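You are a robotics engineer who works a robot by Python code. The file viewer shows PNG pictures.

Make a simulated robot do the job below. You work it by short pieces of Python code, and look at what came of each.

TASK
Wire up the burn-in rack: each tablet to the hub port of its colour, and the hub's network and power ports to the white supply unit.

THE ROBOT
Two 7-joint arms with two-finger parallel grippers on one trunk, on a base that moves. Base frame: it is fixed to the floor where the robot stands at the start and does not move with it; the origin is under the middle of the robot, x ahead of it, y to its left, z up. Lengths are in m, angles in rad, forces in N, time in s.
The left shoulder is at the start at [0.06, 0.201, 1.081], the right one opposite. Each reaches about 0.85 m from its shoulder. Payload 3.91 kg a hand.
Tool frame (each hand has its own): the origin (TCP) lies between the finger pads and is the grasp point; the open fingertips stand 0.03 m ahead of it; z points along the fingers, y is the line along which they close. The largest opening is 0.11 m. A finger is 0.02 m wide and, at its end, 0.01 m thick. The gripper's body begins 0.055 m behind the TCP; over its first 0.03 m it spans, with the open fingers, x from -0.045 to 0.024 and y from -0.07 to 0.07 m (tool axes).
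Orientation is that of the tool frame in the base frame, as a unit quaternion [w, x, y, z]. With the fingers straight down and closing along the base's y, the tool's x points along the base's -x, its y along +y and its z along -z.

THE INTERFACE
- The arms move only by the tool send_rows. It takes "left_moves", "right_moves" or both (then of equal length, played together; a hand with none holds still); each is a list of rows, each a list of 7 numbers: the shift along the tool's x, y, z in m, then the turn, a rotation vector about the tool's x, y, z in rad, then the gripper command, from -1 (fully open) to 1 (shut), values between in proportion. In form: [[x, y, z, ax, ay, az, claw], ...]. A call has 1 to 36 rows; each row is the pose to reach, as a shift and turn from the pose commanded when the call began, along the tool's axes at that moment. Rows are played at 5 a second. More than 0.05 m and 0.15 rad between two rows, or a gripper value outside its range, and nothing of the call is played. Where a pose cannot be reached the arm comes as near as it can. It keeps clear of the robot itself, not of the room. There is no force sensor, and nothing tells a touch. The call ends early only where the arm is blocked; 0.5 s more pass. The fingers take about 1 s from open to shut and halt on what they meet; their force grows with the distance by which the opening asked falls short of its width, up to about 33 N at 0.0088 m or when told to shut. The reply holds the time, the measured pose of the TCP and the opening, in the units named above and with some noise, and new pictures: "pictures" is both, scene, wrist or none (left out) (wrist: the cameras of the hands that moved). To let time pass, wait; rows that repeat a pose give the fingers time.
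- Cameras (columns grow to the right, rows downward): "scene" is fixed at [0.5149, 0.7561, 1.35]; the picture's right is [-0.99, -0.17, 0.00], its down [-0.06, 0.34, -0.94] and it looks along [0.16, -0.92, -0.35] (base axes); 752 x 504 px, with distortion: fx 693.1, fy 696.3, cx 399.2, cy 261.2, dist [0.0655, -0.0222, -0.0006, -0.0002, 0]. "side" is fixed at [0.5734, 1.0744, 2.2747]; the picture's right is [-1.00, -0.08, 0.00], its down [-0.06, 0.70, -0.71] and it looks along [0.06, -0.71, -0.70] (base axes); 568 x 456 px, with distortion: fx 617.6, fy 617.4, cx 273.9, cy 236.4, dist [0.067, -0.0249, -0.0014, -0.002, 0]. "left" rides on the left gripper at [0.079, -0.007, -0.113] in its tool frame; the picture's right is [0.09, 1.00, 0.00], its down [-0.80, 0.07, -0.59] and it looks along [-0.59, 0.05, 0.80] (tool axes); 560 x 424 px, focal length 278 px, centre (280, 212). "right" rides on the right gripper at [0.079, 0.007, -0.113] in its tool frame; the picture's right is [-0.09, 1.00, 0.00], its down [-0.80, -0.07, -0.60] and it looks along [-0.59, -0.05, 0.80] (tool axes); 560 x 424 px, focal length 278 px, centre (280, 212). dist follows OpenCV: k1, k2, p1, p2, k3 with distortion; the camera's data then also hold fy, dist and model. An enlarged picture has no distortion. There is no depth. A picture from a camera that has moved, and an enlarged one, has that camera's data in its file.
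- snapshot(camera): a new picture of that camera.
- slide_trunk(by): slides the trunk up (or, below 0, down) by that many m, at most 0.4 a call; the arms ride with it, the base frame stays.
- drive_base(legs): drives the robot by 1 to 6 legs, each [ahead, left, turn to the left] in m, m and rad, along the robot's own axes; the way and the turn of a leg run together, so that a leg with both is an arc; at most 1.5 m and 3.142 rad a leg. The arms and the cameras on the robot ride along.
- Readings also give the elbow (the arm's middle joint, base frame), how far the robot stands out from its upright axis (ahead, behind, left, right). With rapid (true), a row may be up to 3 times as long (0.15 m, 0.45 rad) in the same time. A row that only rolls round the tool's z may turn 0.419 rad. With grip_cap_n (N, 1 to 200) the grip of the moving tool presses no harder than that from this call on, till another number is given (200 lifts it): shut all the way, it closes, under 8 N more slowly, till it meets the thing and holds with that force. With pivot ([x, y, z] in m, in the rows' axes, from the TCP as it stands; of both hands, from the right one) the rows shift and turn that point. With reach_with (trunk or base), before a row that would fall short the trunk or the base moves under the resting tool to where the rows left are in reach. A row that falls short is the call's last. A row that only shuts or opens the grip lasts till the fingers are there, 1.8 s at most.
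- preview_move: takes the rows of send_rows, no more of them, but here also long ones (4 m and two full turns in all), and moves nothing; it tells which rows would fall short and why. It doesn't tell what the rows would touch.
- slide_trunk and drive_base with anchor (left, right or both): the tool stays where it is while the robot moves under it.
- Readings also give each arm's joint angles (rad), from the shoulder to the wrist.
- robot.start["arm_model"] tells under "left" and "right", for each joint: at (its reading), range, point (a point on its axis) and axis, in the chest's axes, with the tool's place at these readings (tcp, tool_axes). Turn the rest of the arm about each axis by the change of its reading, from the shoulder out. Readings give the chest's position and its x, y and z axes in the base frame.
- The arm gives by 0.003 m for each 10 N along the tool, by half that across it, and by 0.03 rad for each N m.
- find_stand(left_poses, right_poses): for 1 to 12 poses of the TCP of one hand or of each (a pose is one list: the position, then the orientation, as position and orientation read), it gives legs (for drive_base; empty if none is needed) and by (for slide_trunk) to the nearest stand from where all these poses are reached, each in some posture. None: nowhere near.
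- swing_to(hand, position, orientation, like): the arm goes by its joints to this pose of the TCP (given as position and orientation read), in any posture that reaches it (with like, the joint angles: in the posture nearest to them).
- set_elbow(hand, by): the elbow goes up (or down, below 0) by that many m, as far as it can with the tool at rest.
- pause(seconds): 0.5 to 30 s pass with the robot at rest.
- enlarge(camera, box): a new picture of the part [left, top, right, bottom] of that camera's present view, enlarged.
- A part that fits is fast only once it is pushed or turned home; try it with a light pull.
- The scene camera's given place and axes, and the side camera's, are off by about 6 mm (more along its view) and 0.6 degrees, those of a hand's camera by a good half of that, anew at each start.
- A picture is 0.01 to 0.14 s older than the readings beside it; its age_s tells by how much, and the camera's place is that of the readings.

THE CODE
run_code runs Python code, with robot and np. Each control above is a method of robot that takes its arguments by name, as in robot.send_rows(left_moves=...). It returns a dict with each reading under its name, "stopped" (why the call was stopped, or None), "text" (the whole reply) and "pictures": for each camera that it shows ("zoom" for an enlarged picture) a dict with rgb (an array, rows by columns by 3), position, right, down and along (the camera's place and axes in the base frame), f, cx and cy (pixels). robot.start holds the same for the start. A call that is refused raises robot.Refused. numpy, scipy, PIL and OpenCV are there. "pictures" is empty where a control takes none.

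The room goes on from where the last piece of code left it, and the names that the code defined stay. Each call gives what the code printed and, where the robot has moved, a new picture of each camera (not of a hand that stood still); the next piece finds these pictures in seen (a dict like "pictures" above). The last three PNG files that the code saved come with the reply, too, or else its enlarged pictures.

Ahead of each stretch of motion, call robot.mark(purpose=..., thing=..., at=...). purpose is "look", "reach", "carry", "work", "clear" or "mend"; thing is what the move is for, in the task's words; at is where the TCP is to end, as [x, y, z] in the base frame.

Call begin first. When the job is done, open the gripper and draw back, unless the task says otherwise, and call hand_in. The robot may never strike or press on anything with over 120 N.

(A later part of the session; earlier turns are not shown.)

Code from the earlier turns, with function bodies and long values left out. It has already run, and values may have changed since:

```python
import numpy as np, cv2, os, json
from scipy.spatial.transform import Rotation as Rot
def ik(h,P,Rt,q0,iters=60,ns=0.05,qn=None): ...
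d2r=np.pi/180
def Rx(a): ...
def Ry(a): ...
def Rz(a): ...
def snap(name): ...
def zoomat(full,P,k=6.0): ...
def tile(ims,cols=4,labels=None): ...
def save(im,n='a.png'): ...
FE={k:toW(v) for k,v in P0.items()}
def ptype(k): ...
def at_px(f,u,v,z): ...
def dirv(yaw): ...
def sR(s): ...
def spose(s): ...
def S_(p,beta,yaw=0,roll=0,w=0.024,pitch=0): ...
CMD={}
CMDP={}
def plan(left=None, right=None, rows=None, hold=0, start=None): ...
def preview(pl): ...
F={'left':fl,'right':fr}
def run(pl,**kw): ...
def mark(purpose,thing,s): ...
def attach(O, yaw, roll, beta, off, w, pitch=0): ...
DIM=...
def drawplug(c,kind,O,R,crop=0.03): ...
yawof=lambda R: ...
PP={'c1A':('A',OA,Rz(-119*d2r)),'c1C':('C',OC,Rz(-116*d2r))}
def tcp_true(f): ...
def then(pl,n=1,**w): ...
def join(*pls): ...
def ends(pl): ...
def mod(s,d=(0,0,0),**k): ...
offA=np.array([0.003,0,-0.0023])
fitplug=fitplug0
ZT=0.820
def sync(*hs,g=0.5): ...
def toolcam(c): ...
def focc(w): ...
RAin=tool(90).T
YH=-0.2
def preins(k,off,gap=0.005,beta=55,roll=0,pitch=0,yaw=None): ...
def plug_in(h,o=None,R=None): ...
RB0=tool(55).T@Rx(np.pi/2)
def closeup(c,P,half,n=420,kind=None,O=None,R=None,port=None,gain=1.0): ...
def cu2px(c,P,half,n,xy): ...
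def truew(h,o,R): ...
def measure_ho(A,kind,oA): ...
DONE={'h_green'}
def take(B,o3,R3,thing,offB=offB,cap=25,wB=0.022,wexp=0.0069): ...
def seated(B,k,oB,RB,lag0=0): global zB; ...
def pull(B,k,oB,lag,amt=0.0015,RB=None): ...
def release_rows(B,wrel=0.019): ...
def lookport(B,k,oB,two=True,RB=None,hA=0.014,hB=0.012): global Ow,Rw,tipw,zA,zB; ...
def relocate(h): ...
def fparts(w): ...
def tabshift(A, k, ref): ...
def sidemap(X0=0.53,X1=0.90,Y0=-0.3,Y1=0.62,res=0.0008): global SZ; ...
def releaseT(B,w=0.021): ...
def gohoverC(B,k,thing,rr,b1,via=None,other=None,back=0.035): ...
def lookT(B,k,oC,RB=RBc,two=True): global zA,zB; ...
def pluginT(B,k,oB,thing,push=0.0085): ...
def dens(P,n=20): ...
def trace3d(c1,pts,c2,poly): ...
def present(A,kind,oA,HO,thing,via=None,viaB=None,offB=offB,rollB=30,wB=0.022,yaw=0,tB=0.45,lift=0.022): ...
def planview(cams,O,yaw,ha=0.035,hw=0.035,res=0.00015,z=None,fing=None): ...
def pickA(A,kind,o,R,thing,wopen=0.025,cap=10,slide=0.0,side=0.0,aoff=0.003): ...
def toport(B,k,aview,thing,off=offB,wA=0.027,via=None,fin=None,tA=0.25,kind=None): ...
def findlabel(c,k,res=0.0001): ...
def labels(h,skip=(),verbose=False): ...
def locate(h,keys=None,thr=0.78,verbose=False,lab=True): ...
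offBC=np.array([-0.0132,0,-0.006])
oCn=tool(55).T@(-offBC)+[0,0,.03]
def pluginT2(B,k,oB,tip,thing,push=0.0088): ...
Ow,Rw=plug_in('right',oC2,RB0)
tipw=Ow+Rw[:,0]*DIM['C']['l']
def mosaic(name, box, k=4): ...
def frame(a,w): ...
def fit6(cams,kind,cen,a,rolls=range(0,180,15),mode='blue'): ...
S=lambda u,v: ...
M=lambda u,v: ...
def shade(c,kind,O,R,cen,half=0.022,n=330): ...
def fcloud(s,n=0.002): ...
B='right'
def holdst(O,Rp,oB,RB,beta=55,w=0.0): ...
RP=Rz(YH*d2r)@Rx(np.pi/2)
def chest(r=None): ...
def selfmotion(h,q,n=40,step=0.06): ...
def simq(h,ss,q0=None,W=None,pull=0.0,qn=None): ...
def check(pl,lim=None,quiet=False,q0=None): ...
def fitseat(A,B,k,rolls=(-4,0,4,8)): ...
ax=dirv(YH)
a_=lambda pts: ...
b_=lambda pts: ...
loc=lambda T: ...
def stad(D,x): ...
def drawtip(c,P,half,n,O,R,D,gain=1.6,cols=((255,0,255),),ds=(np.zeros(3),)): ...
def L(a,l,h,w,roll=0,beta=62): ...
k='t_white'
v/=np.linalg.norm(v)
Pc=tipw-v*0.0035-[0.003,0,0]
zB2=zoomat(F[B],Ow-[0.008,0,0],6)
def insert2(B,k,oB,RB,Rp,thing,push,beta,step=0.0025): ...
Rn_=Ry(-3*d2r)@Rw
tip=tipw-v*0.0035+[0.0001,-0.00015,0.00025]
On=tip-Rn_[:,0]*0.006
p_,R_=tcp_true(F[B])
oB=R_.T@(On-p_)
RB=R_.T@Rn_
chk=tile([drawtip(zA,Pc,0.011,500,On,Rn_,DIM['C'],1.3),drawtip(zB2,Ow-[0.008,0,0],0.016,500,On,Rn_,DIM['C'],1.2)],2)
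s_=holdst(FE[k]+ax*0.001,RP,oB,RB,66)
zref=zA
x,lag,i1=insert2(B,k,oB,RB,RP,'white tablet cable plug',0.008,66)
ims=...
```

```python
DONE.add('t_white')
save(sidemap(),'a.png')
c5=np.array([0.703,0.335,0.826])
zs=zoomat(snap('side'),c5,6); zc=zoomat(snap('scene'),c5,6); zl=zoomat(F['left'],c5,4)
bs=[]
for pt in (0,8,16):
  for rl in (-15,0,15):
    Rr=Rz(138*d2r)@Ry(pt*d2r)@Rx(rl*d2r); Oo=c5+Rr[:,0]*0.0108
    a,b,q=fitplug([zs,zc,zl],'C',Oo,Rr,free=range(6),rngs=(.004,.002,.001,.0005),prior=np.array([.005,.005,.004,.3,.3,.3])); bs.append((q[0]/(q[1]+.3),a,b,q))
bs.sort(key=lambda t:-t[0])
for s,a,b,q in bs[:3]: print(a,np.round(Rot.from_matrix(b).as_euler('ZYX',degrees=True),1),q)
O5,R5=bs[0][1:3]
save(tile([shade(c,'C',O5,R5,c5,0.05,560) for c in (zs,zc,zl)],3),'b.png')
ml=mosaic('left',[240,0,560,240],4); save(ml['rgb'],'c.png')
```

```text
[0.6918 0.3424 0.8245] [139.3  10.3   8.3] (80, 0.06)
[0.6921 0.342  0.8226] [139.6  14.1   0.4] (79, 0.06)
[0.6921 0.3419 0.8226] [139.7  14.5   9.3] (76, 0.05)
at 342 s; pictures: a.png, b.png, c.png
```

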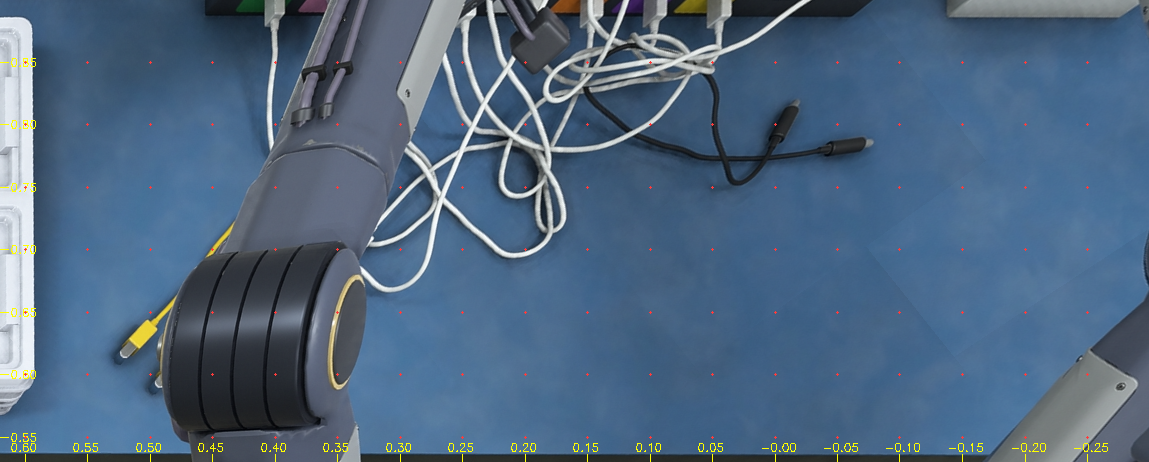

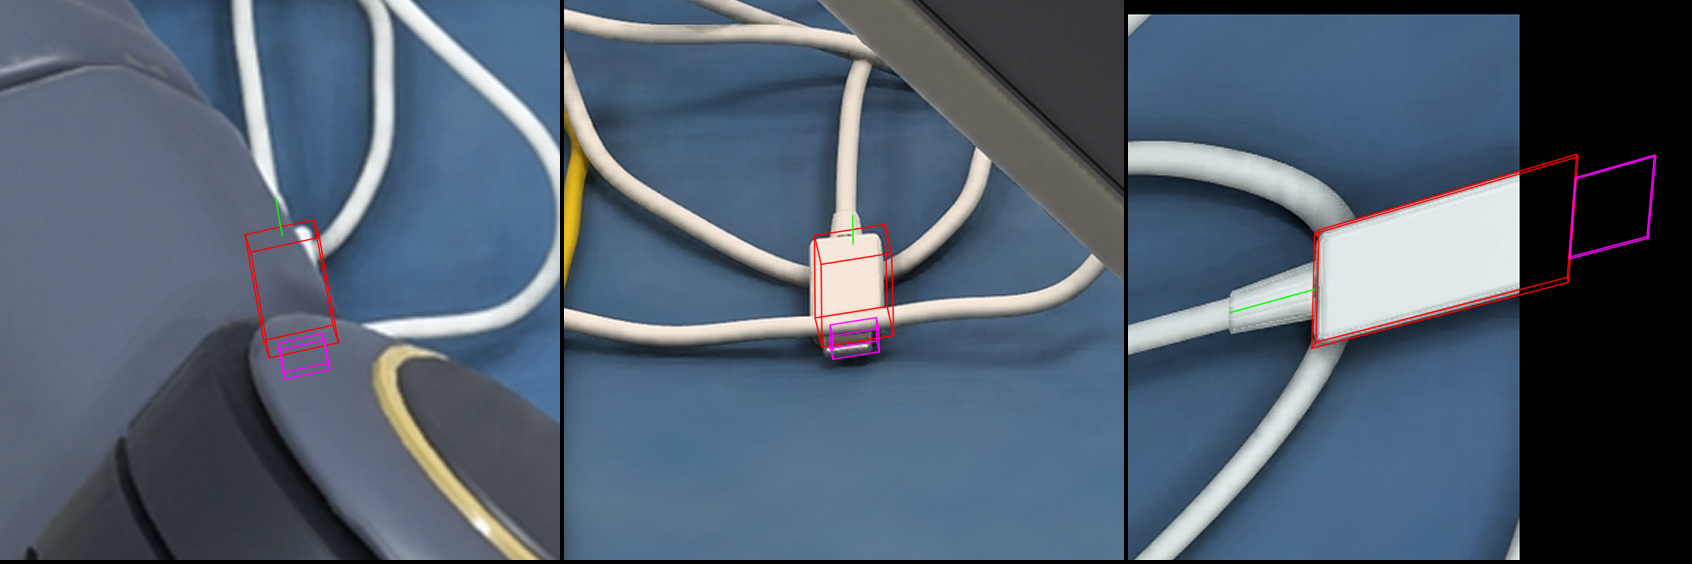

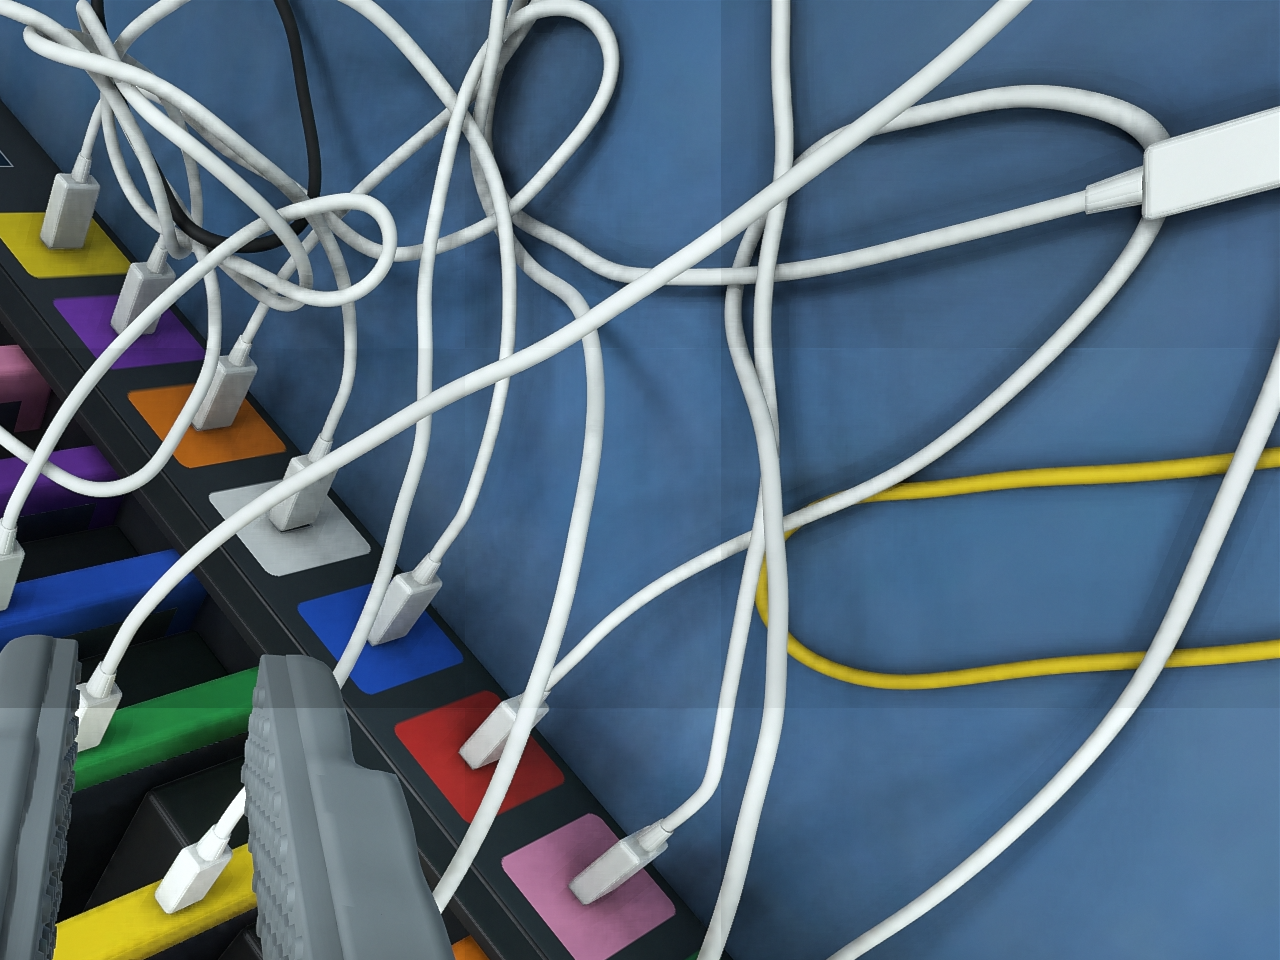

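```python
print(offA,offBC,RAin)
PP['c5C']=('C',O5,R5)
HO=np.array([0.745,0.195,0.985])
rr,b1=release_rows('right',0.016); p0={'right':np.array(rr),'left':np.array([CMD['left']]*2)}
hvL=attach(np.array([0.692,0.342,0.8235+0.05]),139,0,90,[-0.006,0,0],0.022,8)
waitR=mod(attach(HO,0,30,55,offBC,0.0205),[-0.02,-0.075,0.035])
p=plan(right=[b1,mod(b1,[-0.04,0,0.03],roll=10,beta=62),waitR],left=[(0.4,S_([0.735,0.35,0.99],90,70,-28,0.022,3)),(0.75,mod(hvL,[0.004,0.004,0.04],yaw=125,roll=-5)),(1.0,hvL)],start=ends(p0),hold=1); check(p); print(preview(join(p0,p))['text'][:200])
```

```text
[ 0.003   0.     -0.0023] [-0.0132  0.     -0.006 ] [[-1.  0. -0.]
 [ 0.  1.  0.]
 [ 0.  0. -1.]]
rows 25 clear: {'rb-tabs': (22.2, 0), 'rf-tabs': (2.5, 0)}
  left elbow low 1.20 end [-0.25  0.5   0.13  1.7  -0.41  0.98  3.    0.44  0.52  1.24] margin 0.00 (j7)
  right elbow low 1.22 end [-0.45  0.02 -0.25  1.92  0.06  0.57  0.21  0.29 -0.06  1.27] margin 0.73 (j4)
every row is in reach
at 342 s; pictures: scene, side
```

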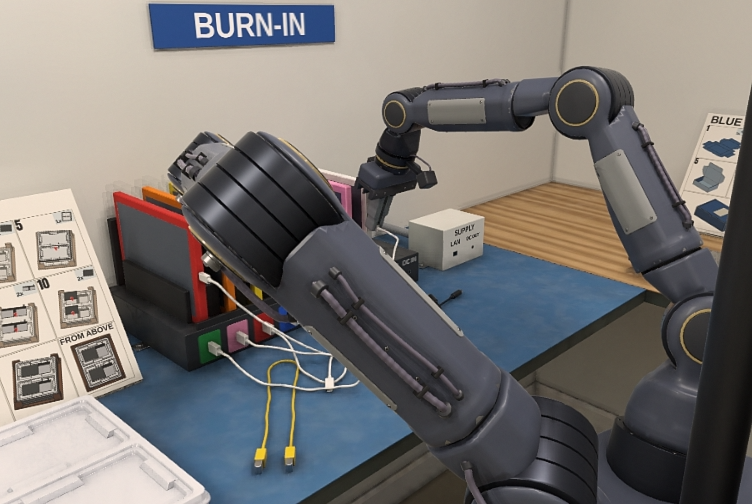

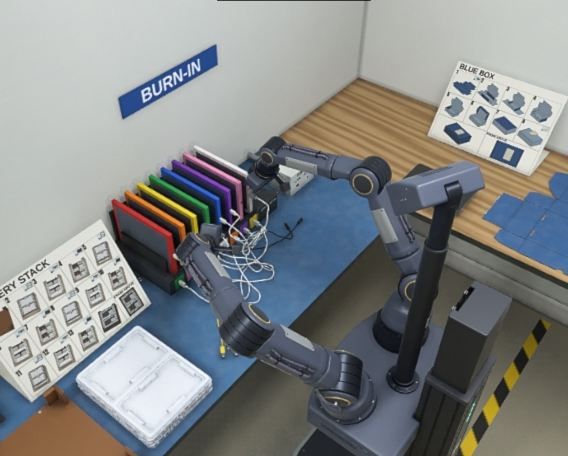

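```python
Q=simq('left',p['left']); print(np.round(Q[::3],2))
pc,Rc=chest(); P,Rt=spose(hvL); q,e1,e2,mg,pts=ik('left',Rc.T@(P-pc),Rc.T@Rt,Q[-1,:7]); print(np.round(q,2),e1,e2,mg)
for i,q,el in selfmotion('left',q,n=24)[::4]: print(i,np.round(q,2),np.round(el,3))
```

```text
[[ 0.46  0.5   0.8   1.48  0.07  0.86  0.5   0.43  0.62  1.2 ]
 [ 0.37  0.37  0.68  1.59 -0.01  0.76  0.77  0.4   0.6   1.23]
 [ 0.11  0.27  0.48  1.68 -0.29  0.76  1.34  0.37  0.57  1.25]
 [-0.09  0.28  0.36  1.68 -0.5   0.91  1.87  0.38  0.56  1.26]
 [-0.21  0.35  0.28  1.65 -0.56  1.05  2.31  0.4   0.54  1.26]
 [-0.24  0.41  0.22  1.64 -0.5   1.09  2.66  0.41  0.53  1.25]
 [-0.25  0.45  0.18  1.66 -0.45  1.06  2.85  0.43  0.52  1.25]
 [-0.24  0.49  0.15  1.69 -0.42  1.    2.98  0.44  0.52  1.24]
 [-0.25  0.5   0.13  1.7  -0.41  0.98  3.    0.44  0.52  1.24]]
[-1.02  0.7  -0.98  1.7   0.36  0.97  2.39] 2.343867565875809e-16 2.2747499424925746e-16 0.6121316872227598
-24 [-1.18  1.31 -1.7   1.7   1.13  1.43  1.86] [0.407 0.198 1.137]
-20 [-1.19  1.19 -1.59  1.7   1.01  1.32  1.93] [0.399 0.221 1.169]
-16 [-1.19  1.07 -1.47  1.7   0.89  1.22  2.  ] [0.394 0.248 1.197]
-12 [-1.17  0.97 -1.36  1.7   0.76  1.13  2.09] [0.392 0.277 1.219]
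-8 [-1.13  0.87 -1.24  1.7   0.63  1.06  2.18] [0.393 0.307 1.236]
-4 [-1.08  0.78 -1.11  1.7   0.49  1.01  2.29] [0.395 0.337 1.249]
1 [-1.    0.69 -0.94  1.7   0.33  0.96  2.42] [0.399 0.372 1.258]
5 [-0.92  0.63 -0.8   1.7   0.2   0.94  2.52] [0.404 0.398 1.262]
9 [-0.82  0.58 -0.65  1.7   0.08  0.93  2.61] [0.409 0.422 1.263]
13 [-0.71  0.54 -0.5   1.7  -0.03  0.92  2.7 ] [0.414 0.444 1.262]
17 [-0.6   0.51 -0.34  1.7  -0.14  0.93  2.79] [0.42  0.464 1.259]
21 [-0.48  0.5  -0.18  1.7  -0.24  0.94  2.87] [0.426 0.483 1.255]
at 342 s; pictures: none, as the robot has not moved
```

```python
hvL=mod(hvL,yaw=136)
p=plan(right=[b1,mod(b1,[-0.04,0,0.03],roll=10,beta=62),waitR],left=[(0.4,S_([0.735,0.35,0.99],90,70,-28,0.022,3)),(0.75,mod(hvL,[0.004,0.004,0.04],yaw=122,roll=-5)),(1.0,hvL)],start=ends(p0),hold=1); check(p)
zc5=zc; zl5=zl
mark('reach','pink tablet cable plug',hvL); r=run(join(p0,p))
A='left'; zl=zoomat(F[A],c5,3.5); zc=zoomat(snap('scene'),c5,6)
a,b,q=fitplug([zl,zc,zl5],'C',O5,R5,free=range(6),rngs=(.002,.001,.0005),prior=np.array([.004,.004,.003,.3,.3,.3])); print(a,np.round(Rot.from_matrix(b).as_euler('ZYX',degrees=True),1),q)
save(tile([shade(c,'C',a,b,c5,0.04,600) for c in (zl,zc)],2),'b.png')
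```

```text
rows 24 clear: {'rb-tabs': (22.3, 0), 'rf-tabs': (2.5, 0)}
  left elbow low 1.20 end [-0.23  0.5   0.15  1.7  -0.41  0.99  2.95  0.44  0.52  1.24] margin 0.05 (j7)
  right elbow low 1.22 end [-0.45  0.02 -0.25  1.92  0.06  0.57  0.21  0.29 -0.06  1.27] margin 0.73 (j4)
t=347.3 stopped=None
 left tip[0.697  0.34   0.8748] err[0.5 1.9 0.5] rot[-3. -4. -2.] w=0.0231 q=[-0.2  0.5  0.1  1.7 -0.4  1.   2.9] el[0.44 0.52 1.24]
 right tip[0.7116 0.1222 1.0145] err[-0.2 -0.8 -0.3] rot[-2. -5.  7.] w=0.0199 q=[-0.4  0.  -0.2  1.9  0.1  0.6  0.2] el[ 0.29 -0.07  1.27]
[0.693  0.3433 0.8245] [133.9   9.2   6.4] (56, 0.62)
at 347 s; pictures: scene, right, left, side, b.png
```

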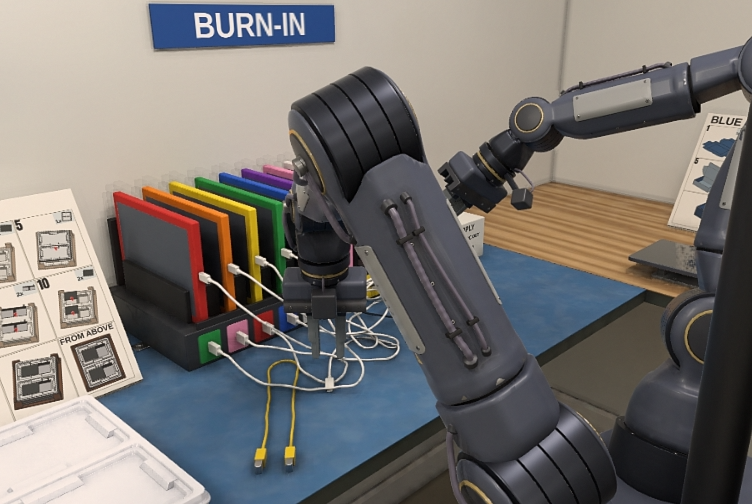

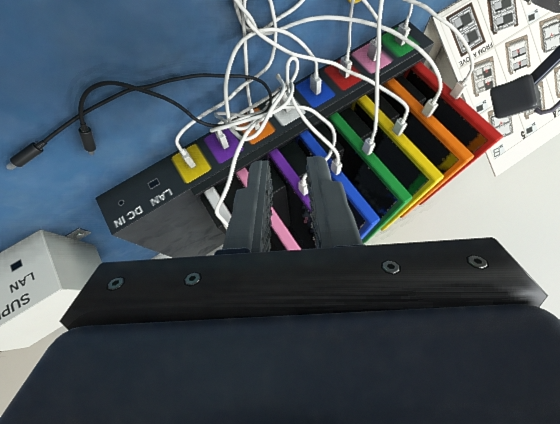

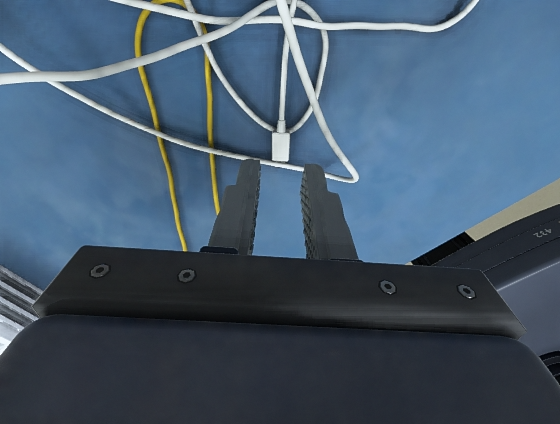

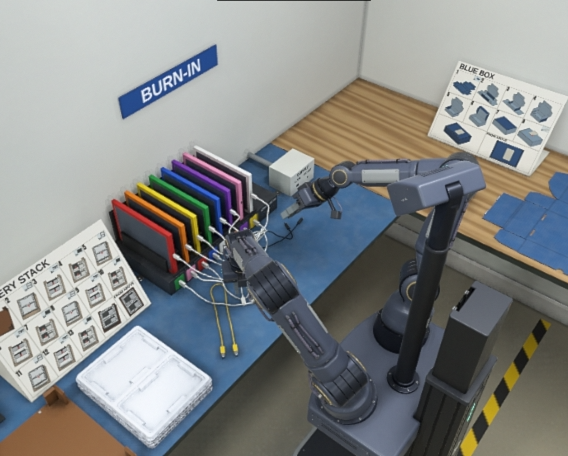

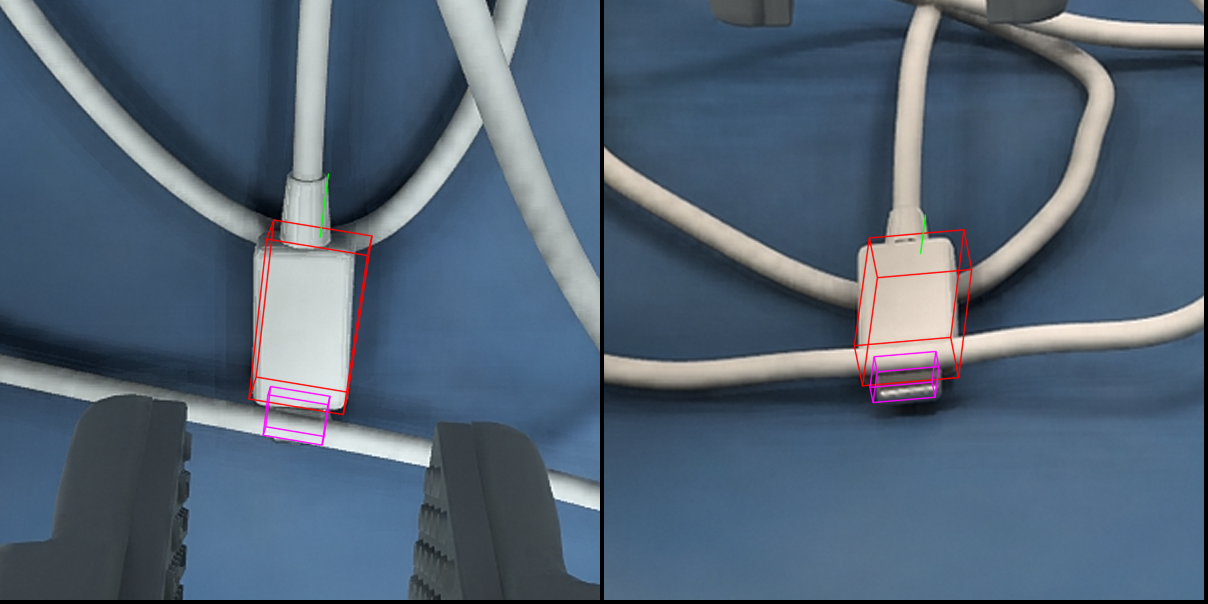

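```python
bs=[]
for pt in (6,11,16):
    Rr=Rz(139.5*d2r)@Ry(pt*d2r); Oo=at_px(zl,*cu2px(zl,c5,0.04,600,(300,408)),ZT+0.0068)-Rr@[0,0,0.0031]
    a,b,q=fitplug([zl,zc],'C',Oo,Rr,free=range(6),rngs=(.0012,.0006),prior=np.array([.003,.003,.002,.1,.3,.3])); print(a,np.round(Rot.from_matrix(b).as_euler('ZYX',degrees=True),1),q); bs.append((q[0]/(q[1]+.3),a,b))
O5,R5=max(bs,key=lambda t:t[0])[1:]
Rh=Rz(yawof(R5)*d2r); base=np.r_[O5[:2],ZT]
mc=mosaic('scene',[270,300,390,400],6); ml=mosaic('left',[200,0,400,200],4)
save(tile([mc['rgb'],ml['rgb']],2),'a.png'); save(tile([shade(c,'C',O5,R5,c5,0.03,500) for c in (zl,zc)],2),'b.png')
```

```text
[0.6925 0.3435 0.8243] [139.2   9.2   4.2] (82, 0.33)
[0.6925 0.3435 0.8242] [139.2   9.7   4.9] (86, 0.13)
[0.6926 0.3434 0.8241] [139.3  12.    4.9] (84, 0.14)
at 347 s; pictures: a.png, b.png
```

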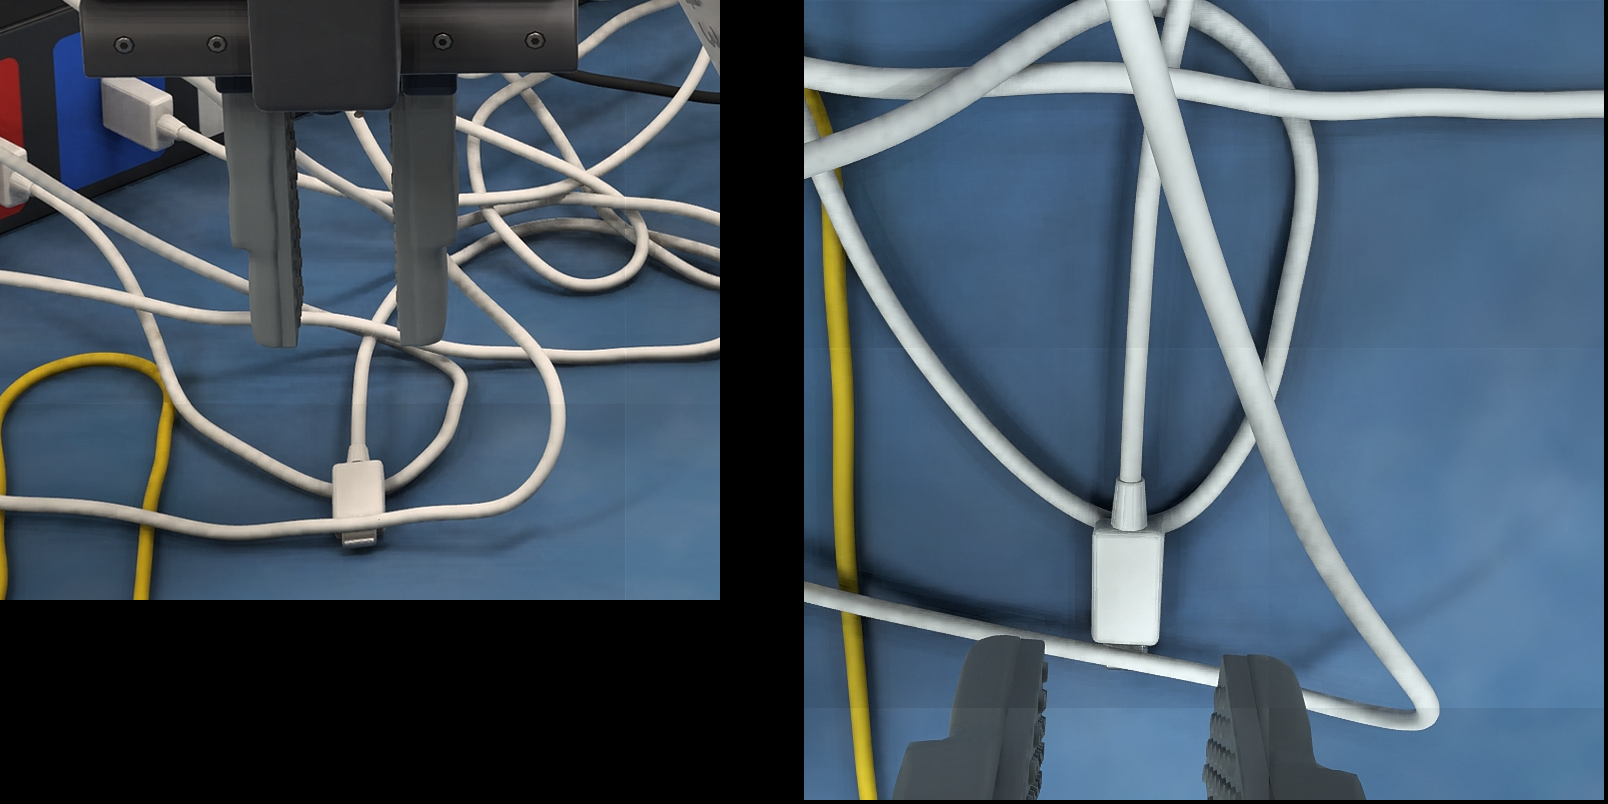

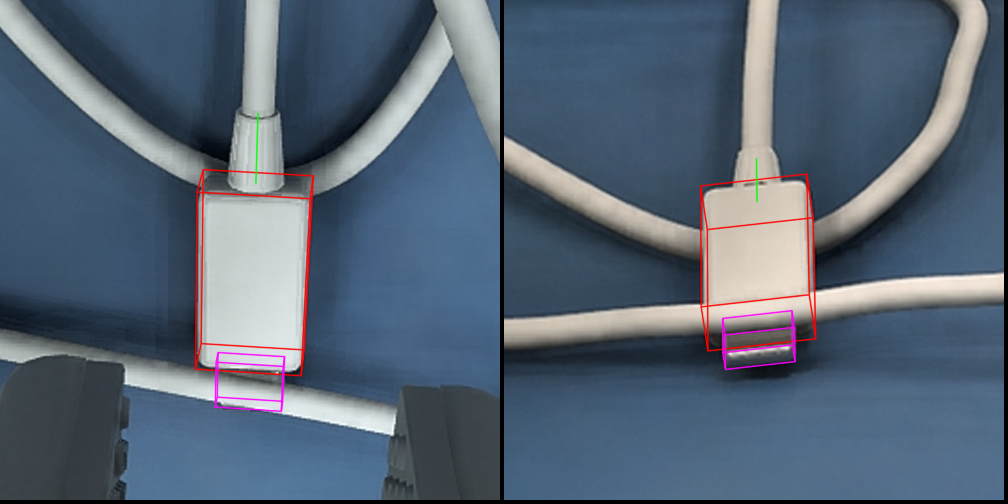

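```python
o,Rr=truew(A,O5,R5); sync(A,g=0.8); yw=yawof(Rr)
G=lambda a,z,w=0.0195:attach(o,yw,2,90,[a*1e-3,0,z*1e-3],w,9)
wp=[(3/10,G(-12,12)),(5/10,G(-11.5,-1.0)),(1.0,G(4,-0.7))]
p=then(plan(left=wp,rows=10,hold=1),left=0.0); check(p)
mark('reach','pink tablet cable plug',wp[-1][1]); r=run(p,grip_cap_n=10); w=r['left_grip_width']
z=zoomat(F[A],o-Rr[:,0]*0.008,4.5)
oA,RA,q=fitplug([toolcam(z)],'C',[0.004,0,0.0293],RAin,free=(0,1,5),occ=focc(w),rngs=(.003,.0015,.0005)); print('in hand',oA,q)
save(tile([drawplug(toolcam(z),'C',oA,RA,0),closeup(zoomat(snap('scene'),c5,6),c5,0.04,424)],2),'a.png')
```

```text
rows 12 clear: {'lf-table': (1.2, 11)}
  left elbow low 1.23 end [-0.18  0.55  0.12  1.8  -0.42  0.82  2.98  0.46  0.52  1.23] margin 0.01 (j7)
t=350.9 stopped=None
 left tip[0.6885 0.3454 0.8239] err[-2.  -0.   0.4] rot[6. 6. 2.] w=0.0118 q=[-0.4  0.5 -0.2  1.8 -0.2  0.8  2.8] el[0.45 0.49 1.25]
in hand [ 0.0063 -0.0001  0.0293] (73, 0.12)
at 351 s; pictures: scene, left, side, a.png
```

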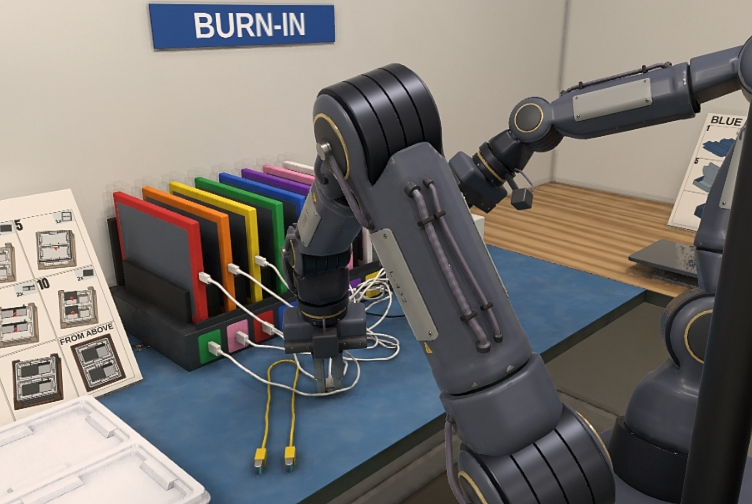

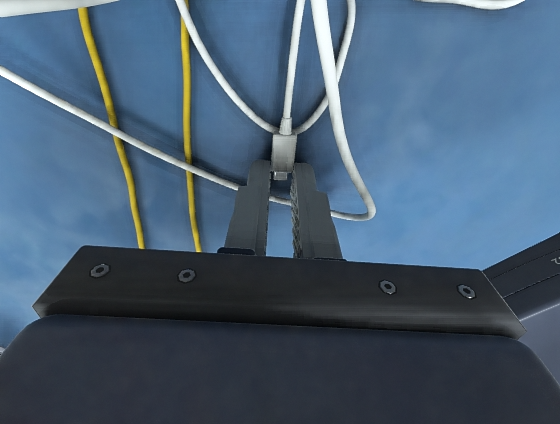

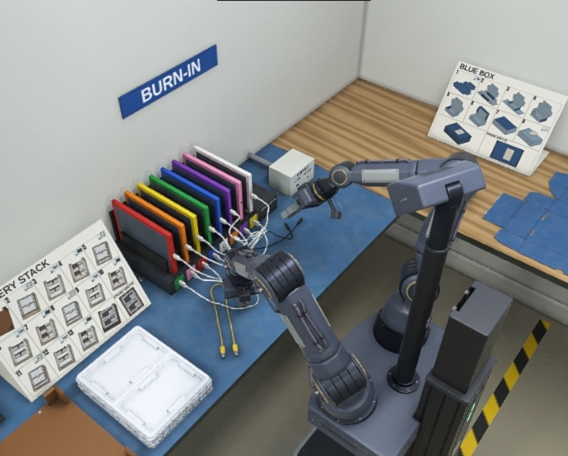

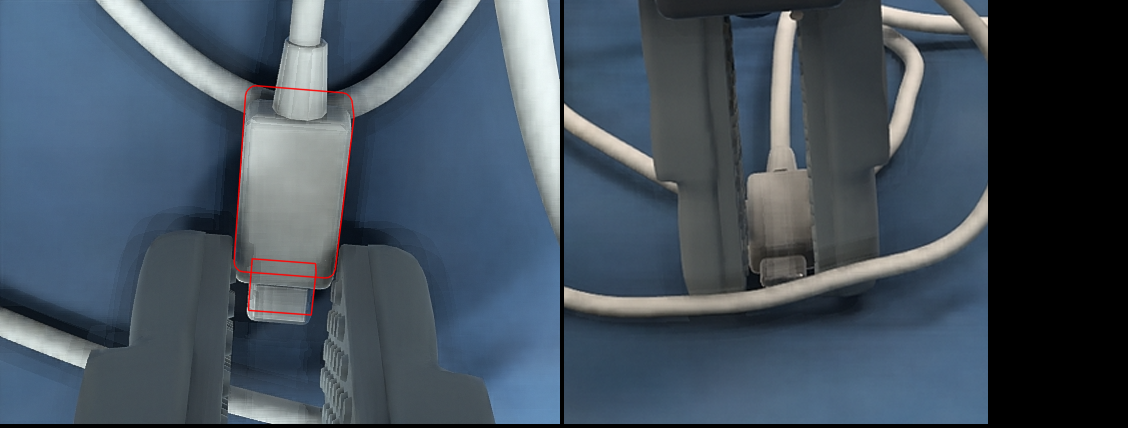

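```python
oA=np.array([0.0049,0,0.0293]); B='right'; sync(A,g=0.3); c=CMD[A]
HO=np.array([0.755,0.20,0.98])
hoA=attach(HO,0,-60,90,[oA[0],0,oA[2]-0.03],0.0); hoB=attach(HO,0,30,55,offBC,0.0205); preB=mod(hoB,-0.03*sR(hoB)[:,2])
wa=[(0.12,mod(c,[0.004,-0.004,0.03],yaw=134,pitch=7)),(0.33,S_([0.712,0.322,0.915],90,108,-6,0,3)),(0.66,S_([0.738,0.27,0.968],90,48,-32,0)),(1.0,hoA)]
p=plan(left=wa,right=[(0.6,CMD[B]),(1.0,preB)],hold=1); check(p); print(preview(p)['text'][:200])
mark('carry','pink tablet cable plug',hoA); r=run(p,grip_cap_n=25)
o3,R3,im=measure_ho(A,'C',oA); save(im,'a.png')
```

```text
rows 28 clear: {'lf-table': (6.4, 0), 'lf-rf': (17.2, 26)}
  left elbow low 1.14 end [0.3  0.83 0.86 1.38 0.09 0.91 0.24 0.52 0.6  1.14] margin 0.18 (j7)
  right elbow low 1.27 end [-0.55  0.16 -0.2   1.91 -0.09  0.44  0.48  0.33 -0.04  1.27] margin 0.73 (j4)
every row is in reach
t=356.5 stopped=None
 left tip[0.7591 0.1999 0.9782] err[-0.8  0.5 -1.5] rot[-0.  2.  1.] w=0.0119 q=[0.3 0.8 0.8 1.4 0.1 0.9 0.2] el[0.52 0.6  1.14]
 right tip[0.7239 0.1915 0.9951] err[-0.7  0.8 -1. ] rot[-4. -3.  9.] w=0.0199 q=[-0.5  0.2 -0.2  1.9 -0.1  0.4  0.5] el[ 0.33 -0.04  1.27]
locate left 1 ports; corr [ 0.92 -0.15  1.05 -0.22 -0.48  0.12] sd [0.67 0.54 0.68] res 0.3
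locate right 8 ports; corr [ 0.52 -0.72  0.06  1.73 -0.15 -1.51] sd [0.27 0.4  0.32] res 1.0
held [ 0.0048 -0.0001  0.0293] (76, 0.36) world [0.7556 0.1999 0.9793] [  0.5   1.  -58.9] (108, 0.16) shift [ 0.3 -0.4 -0.5]
at 357 s; pictures: scene, right, left, side, a.png
```

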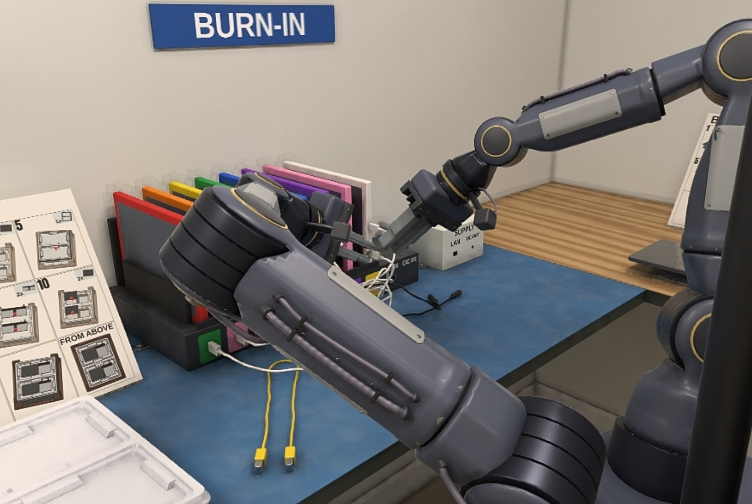

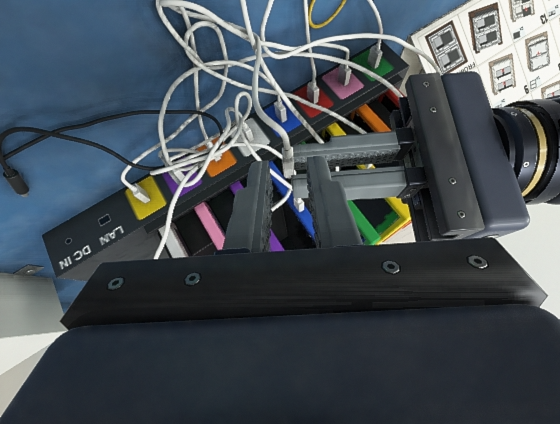

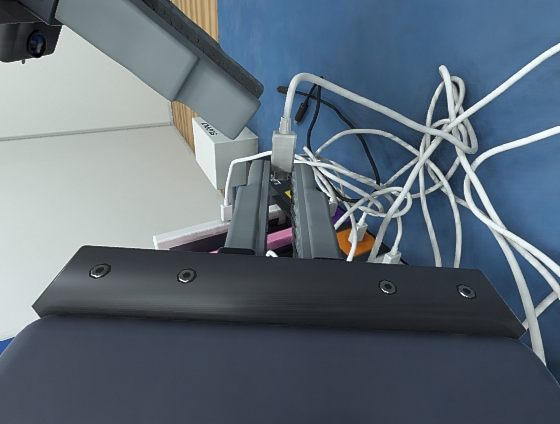

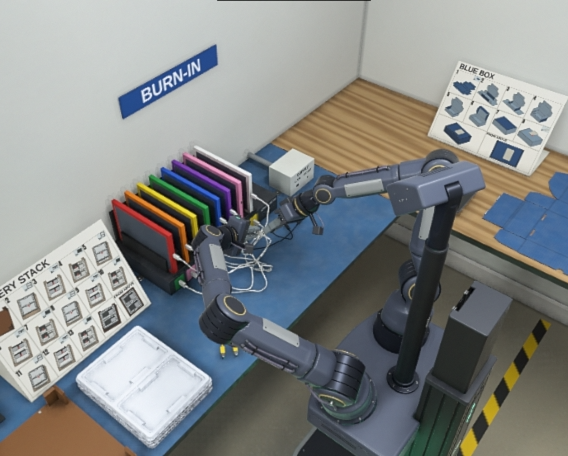

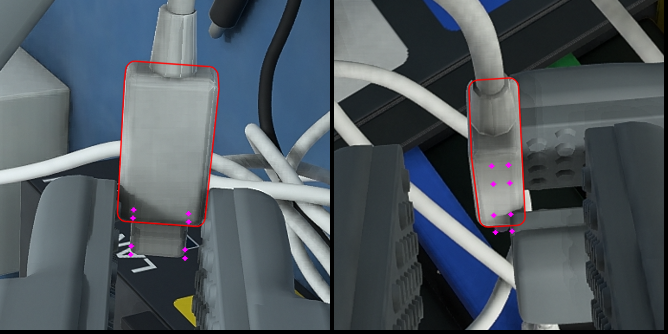

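```python
take(B,o3,R3,'pink tablet cable plug',offB=offBC,cap=25,wB=0.0205,wexp=0.0059)
zb=zoomat(F[B],o3-R3[:,0]*0.008,5); za=zoomat(F[A],o3-R3[:,0]*0.008,4.5)
save(tile([za['rgb'],zb['rgb']],2),'b.png')
k='t_pink'; pi_=preins(k,offBC); av=S_([0.785,0.315,1.025],90,23,-52,0.024)
a0=mod(CMD[A],w=0.024); a1=mod(a0,-0.03*sR(a0)[:,2]+[0.004,0,0]); p0={A:np.array([a0]),B:np.array([CMD[B]])}
p=plan(left=[(0.2,a1),(0.7,av)],right=[(0.26,CMD[B]),(0.55,S_([0.785,0.15,1.0],55,0,16,0)),(0.8,mod(pi_,[-0.022,0.0,0.025],roll=3)),(1.0,pi_)],start=ends(p0),hold=1); check(p)
mark('carry','pink tablet cable plug',pi_); run(join(p0,p))
im=lookport(B,k,oCn); save(im,'a.png')
```

```text
t=358.9 stopped=None
 right tip[0.7415 0.2033 0.9745] err[-0.9  0.4  0.4] rot[-1.  1. -3.] w=0.0062 q=[-0.5  0.2 -0.2  1.9 -0.   0.4  0.4] el[ 0.36 -0.03  1.27]
rows 10 clear: {'rf-tabs': (16.8, 8), 'lf-rf': (8.3, 0)}
  left elbow low 1.14 end [0.41 0.5  0.75 1.46 0.11 0.87 0.48 0.43 0.61 1.21] margin 1.01 (j6)
  right elbow low 1.25 end [-0.53  0.59 -0.37  1.4  -0.39  0.68  0.4   0.45  0.04  1.25] margin 0.76 (j4)
t=362.0 stopped=None
 left tip[0.7855 0.3144 1.025 ] err[ 0.5 -0.6  0. ] rot[-3.  4. -4.] w=0.0236 q=[0.4 0.5 0.7 1.5 0.1 0.9 0.5] el[0.43 0.61 1.21]
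 right tip[0.8686 0.1149 0.9592] err[-0.2 -0.9  0.5] rot[-2. -1. -0.] w=0.0061 q=[-0.6  0.6 -0.4  1.4 -0.4  0.7  0.4] el[0.44 0.05 1.25]
locate right 7 ports; corr [-0.8   0.4  -0.46  1.21  0.27 -0.58] sd [0.2  0.25 0.19] res 0.9
locate left 10 ports; corr [ 0.3   0.43  0.38  0.96 -0.19 -0.58] sd [0.28 0.27 0.31] res 1.3
tip-port [-6.03 -0.52  0.  ] axis [ 1.     -0.0045  0.0004] width dir [-0.0004  0.0008  1.    ]
at 362 s; pictures: scene, right, left, side, b.png, a.png
```

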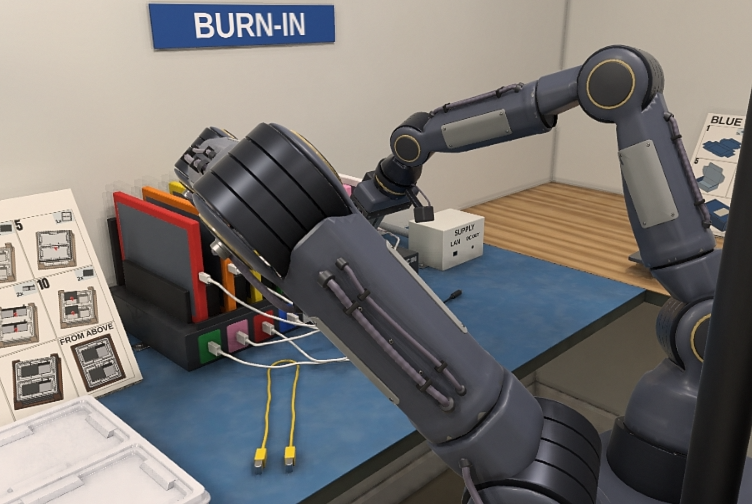

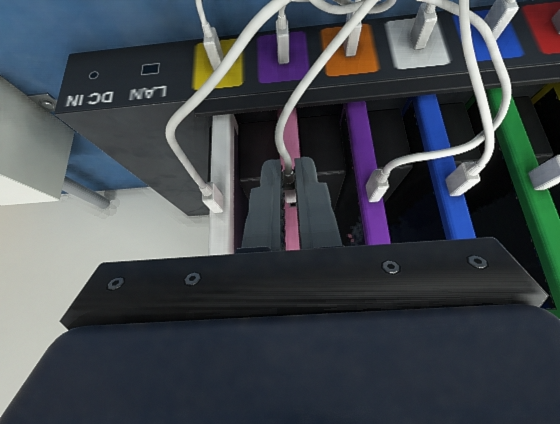

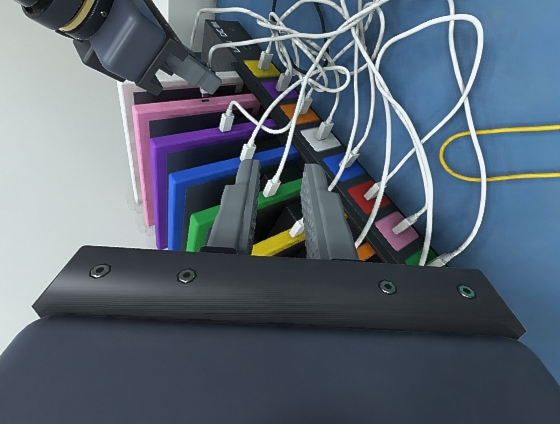

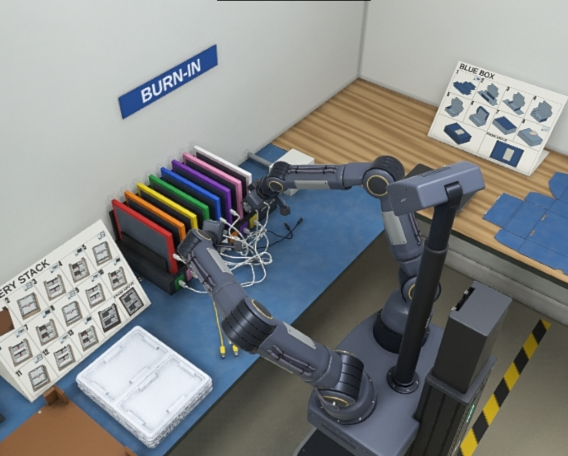

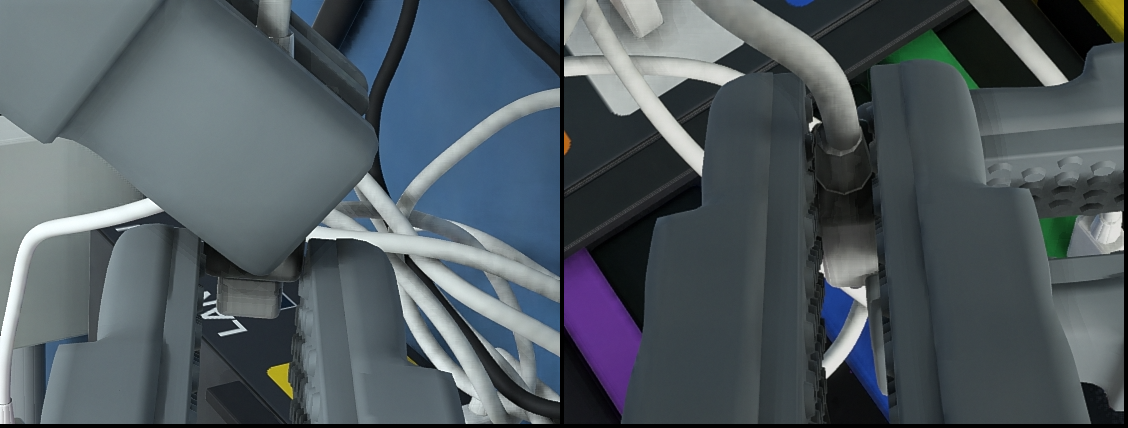

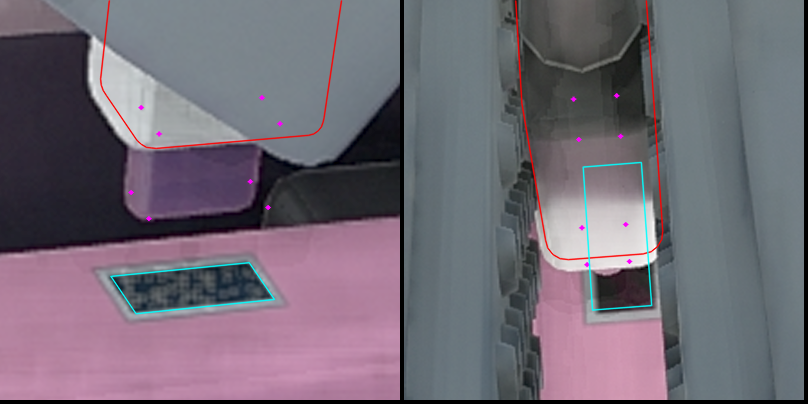

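```python
p_,R_=tcp_true(F[B]); occ=[P@R_.T+p_ for P in fparts(0.0068)]
On,Rn_,q=fitplug([zA,zB],'C',Ow+[0,-0.0002,0.0008],Rw,free=(0,1,2),mode='rgb',rngs=(.0006,.0004),occ=occ,prior=np.array([.001,.001,.001,1,1,1])); print(np.round((On-Ow)*1e3,2),q)
save(tile([drawtip(zA,tipw-[0.002,0,0],0.011,600,On,Rn_,DIM['C'],1.2),drawtip(zB,tipw,0.010,600,On,Rn_,DIM['C'],1.0)],2),'a.png')
```

```text
[ 0.44 -0.45  0.59] (68, 0.29)
at 362 s; pictures: a.png
```

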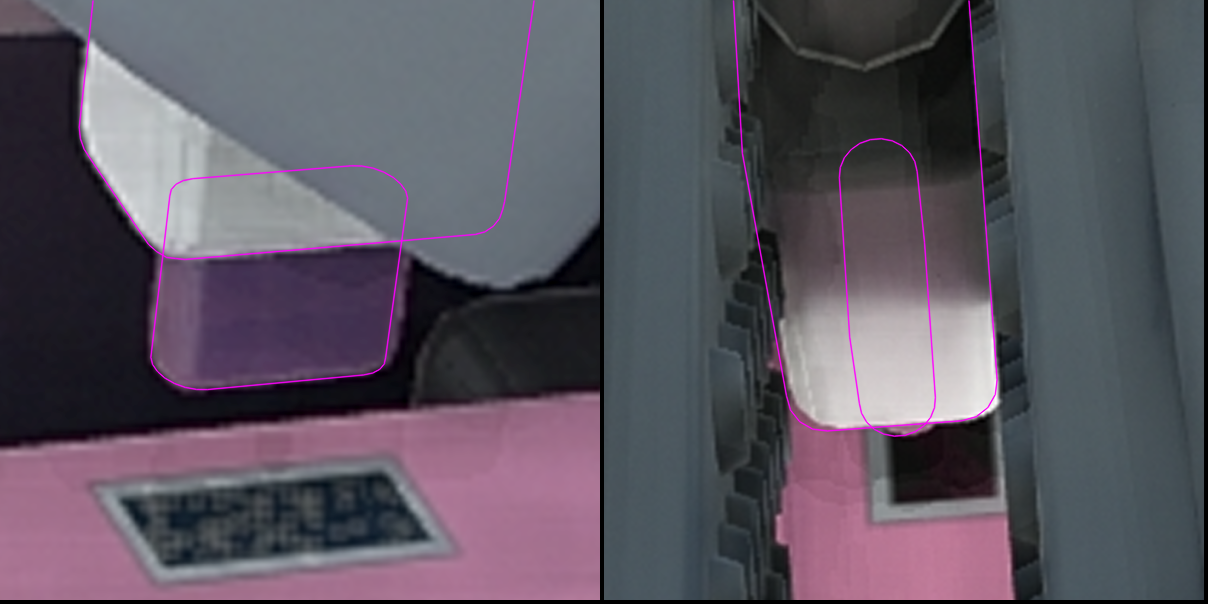

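```python
On=On+[0,0.00012,-0.0001]; oB=R_.T@(On-p_); zref=zA; print(oB)
x,lag,i1=insert2(B,k,oB,RB0,RP,'pink tablet cable plug',0.008,55); print('tablet',tabshift('left',k,zref))
ims=[closeup(zoomat(F['left'],FE[k],6),FE[k],0.018,400),closeup(zB,FE[k]-[0.004,0,0],0.012,400,gain=1.2)]
if x>-0.0008:
    x2,lag2,i2=pull(B,k,oB,lag,0.0025,RB0); print('tablet',tabshift('left',k,zref))
    ims+=[closeup(zoomat(F['left'],FE[k],6),FE[k],0.018,400),closeup(zB,FE[k]-[0.004,0,0],0.012,400,gain=1.2)]
save(tile(ims,4),'a.png')
```

```text
[-0.0149 -0.0003  0.0325]
gap [ 5.59  0.85 -0.5 ] turn [0.  0.  0.1]
t=364.6 stopped=None
 right tip[0.8805 0.1156 0.9571] err[-6.9 -0.4 -1.1] rot[-2. 17. -1.] w=0.0061 q=[-0.5  0.6 -0.4  1.3 -0.3  0.7  0.4] el[0.46 0.05 1.24]
locate right 7 ports; corr [-0.16  0.65  1.27  1.8  -0.17 -0.92] sd [0.19 0.26 0.18] res 1.0
front-port [ 1.1   0.18 -0.01] lag 6.8
tablet 0.0018000000000000017
t=365.4 stopped=None
 right tip[0.8811 0.1167 0.9585] err[3.  0.6 0.3] rot[-1. -5. -2.] w=0.0061 q=[-0.5  0.6 -0.4  1.4 -0.3  0.7  0.4] el[0.45 0.05 1.25]
locate right 7 ports; corr [-0.68 -0.34 -0.31  1.04  0.21 -0.3 ] sd [0.19 0.24 0.18] res 1.4
front-port [1.   0.27 0.04] lag -2.3
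tablet -0.0006999999999999995
at 365 s; pictures: scene, right, side, a.png
```

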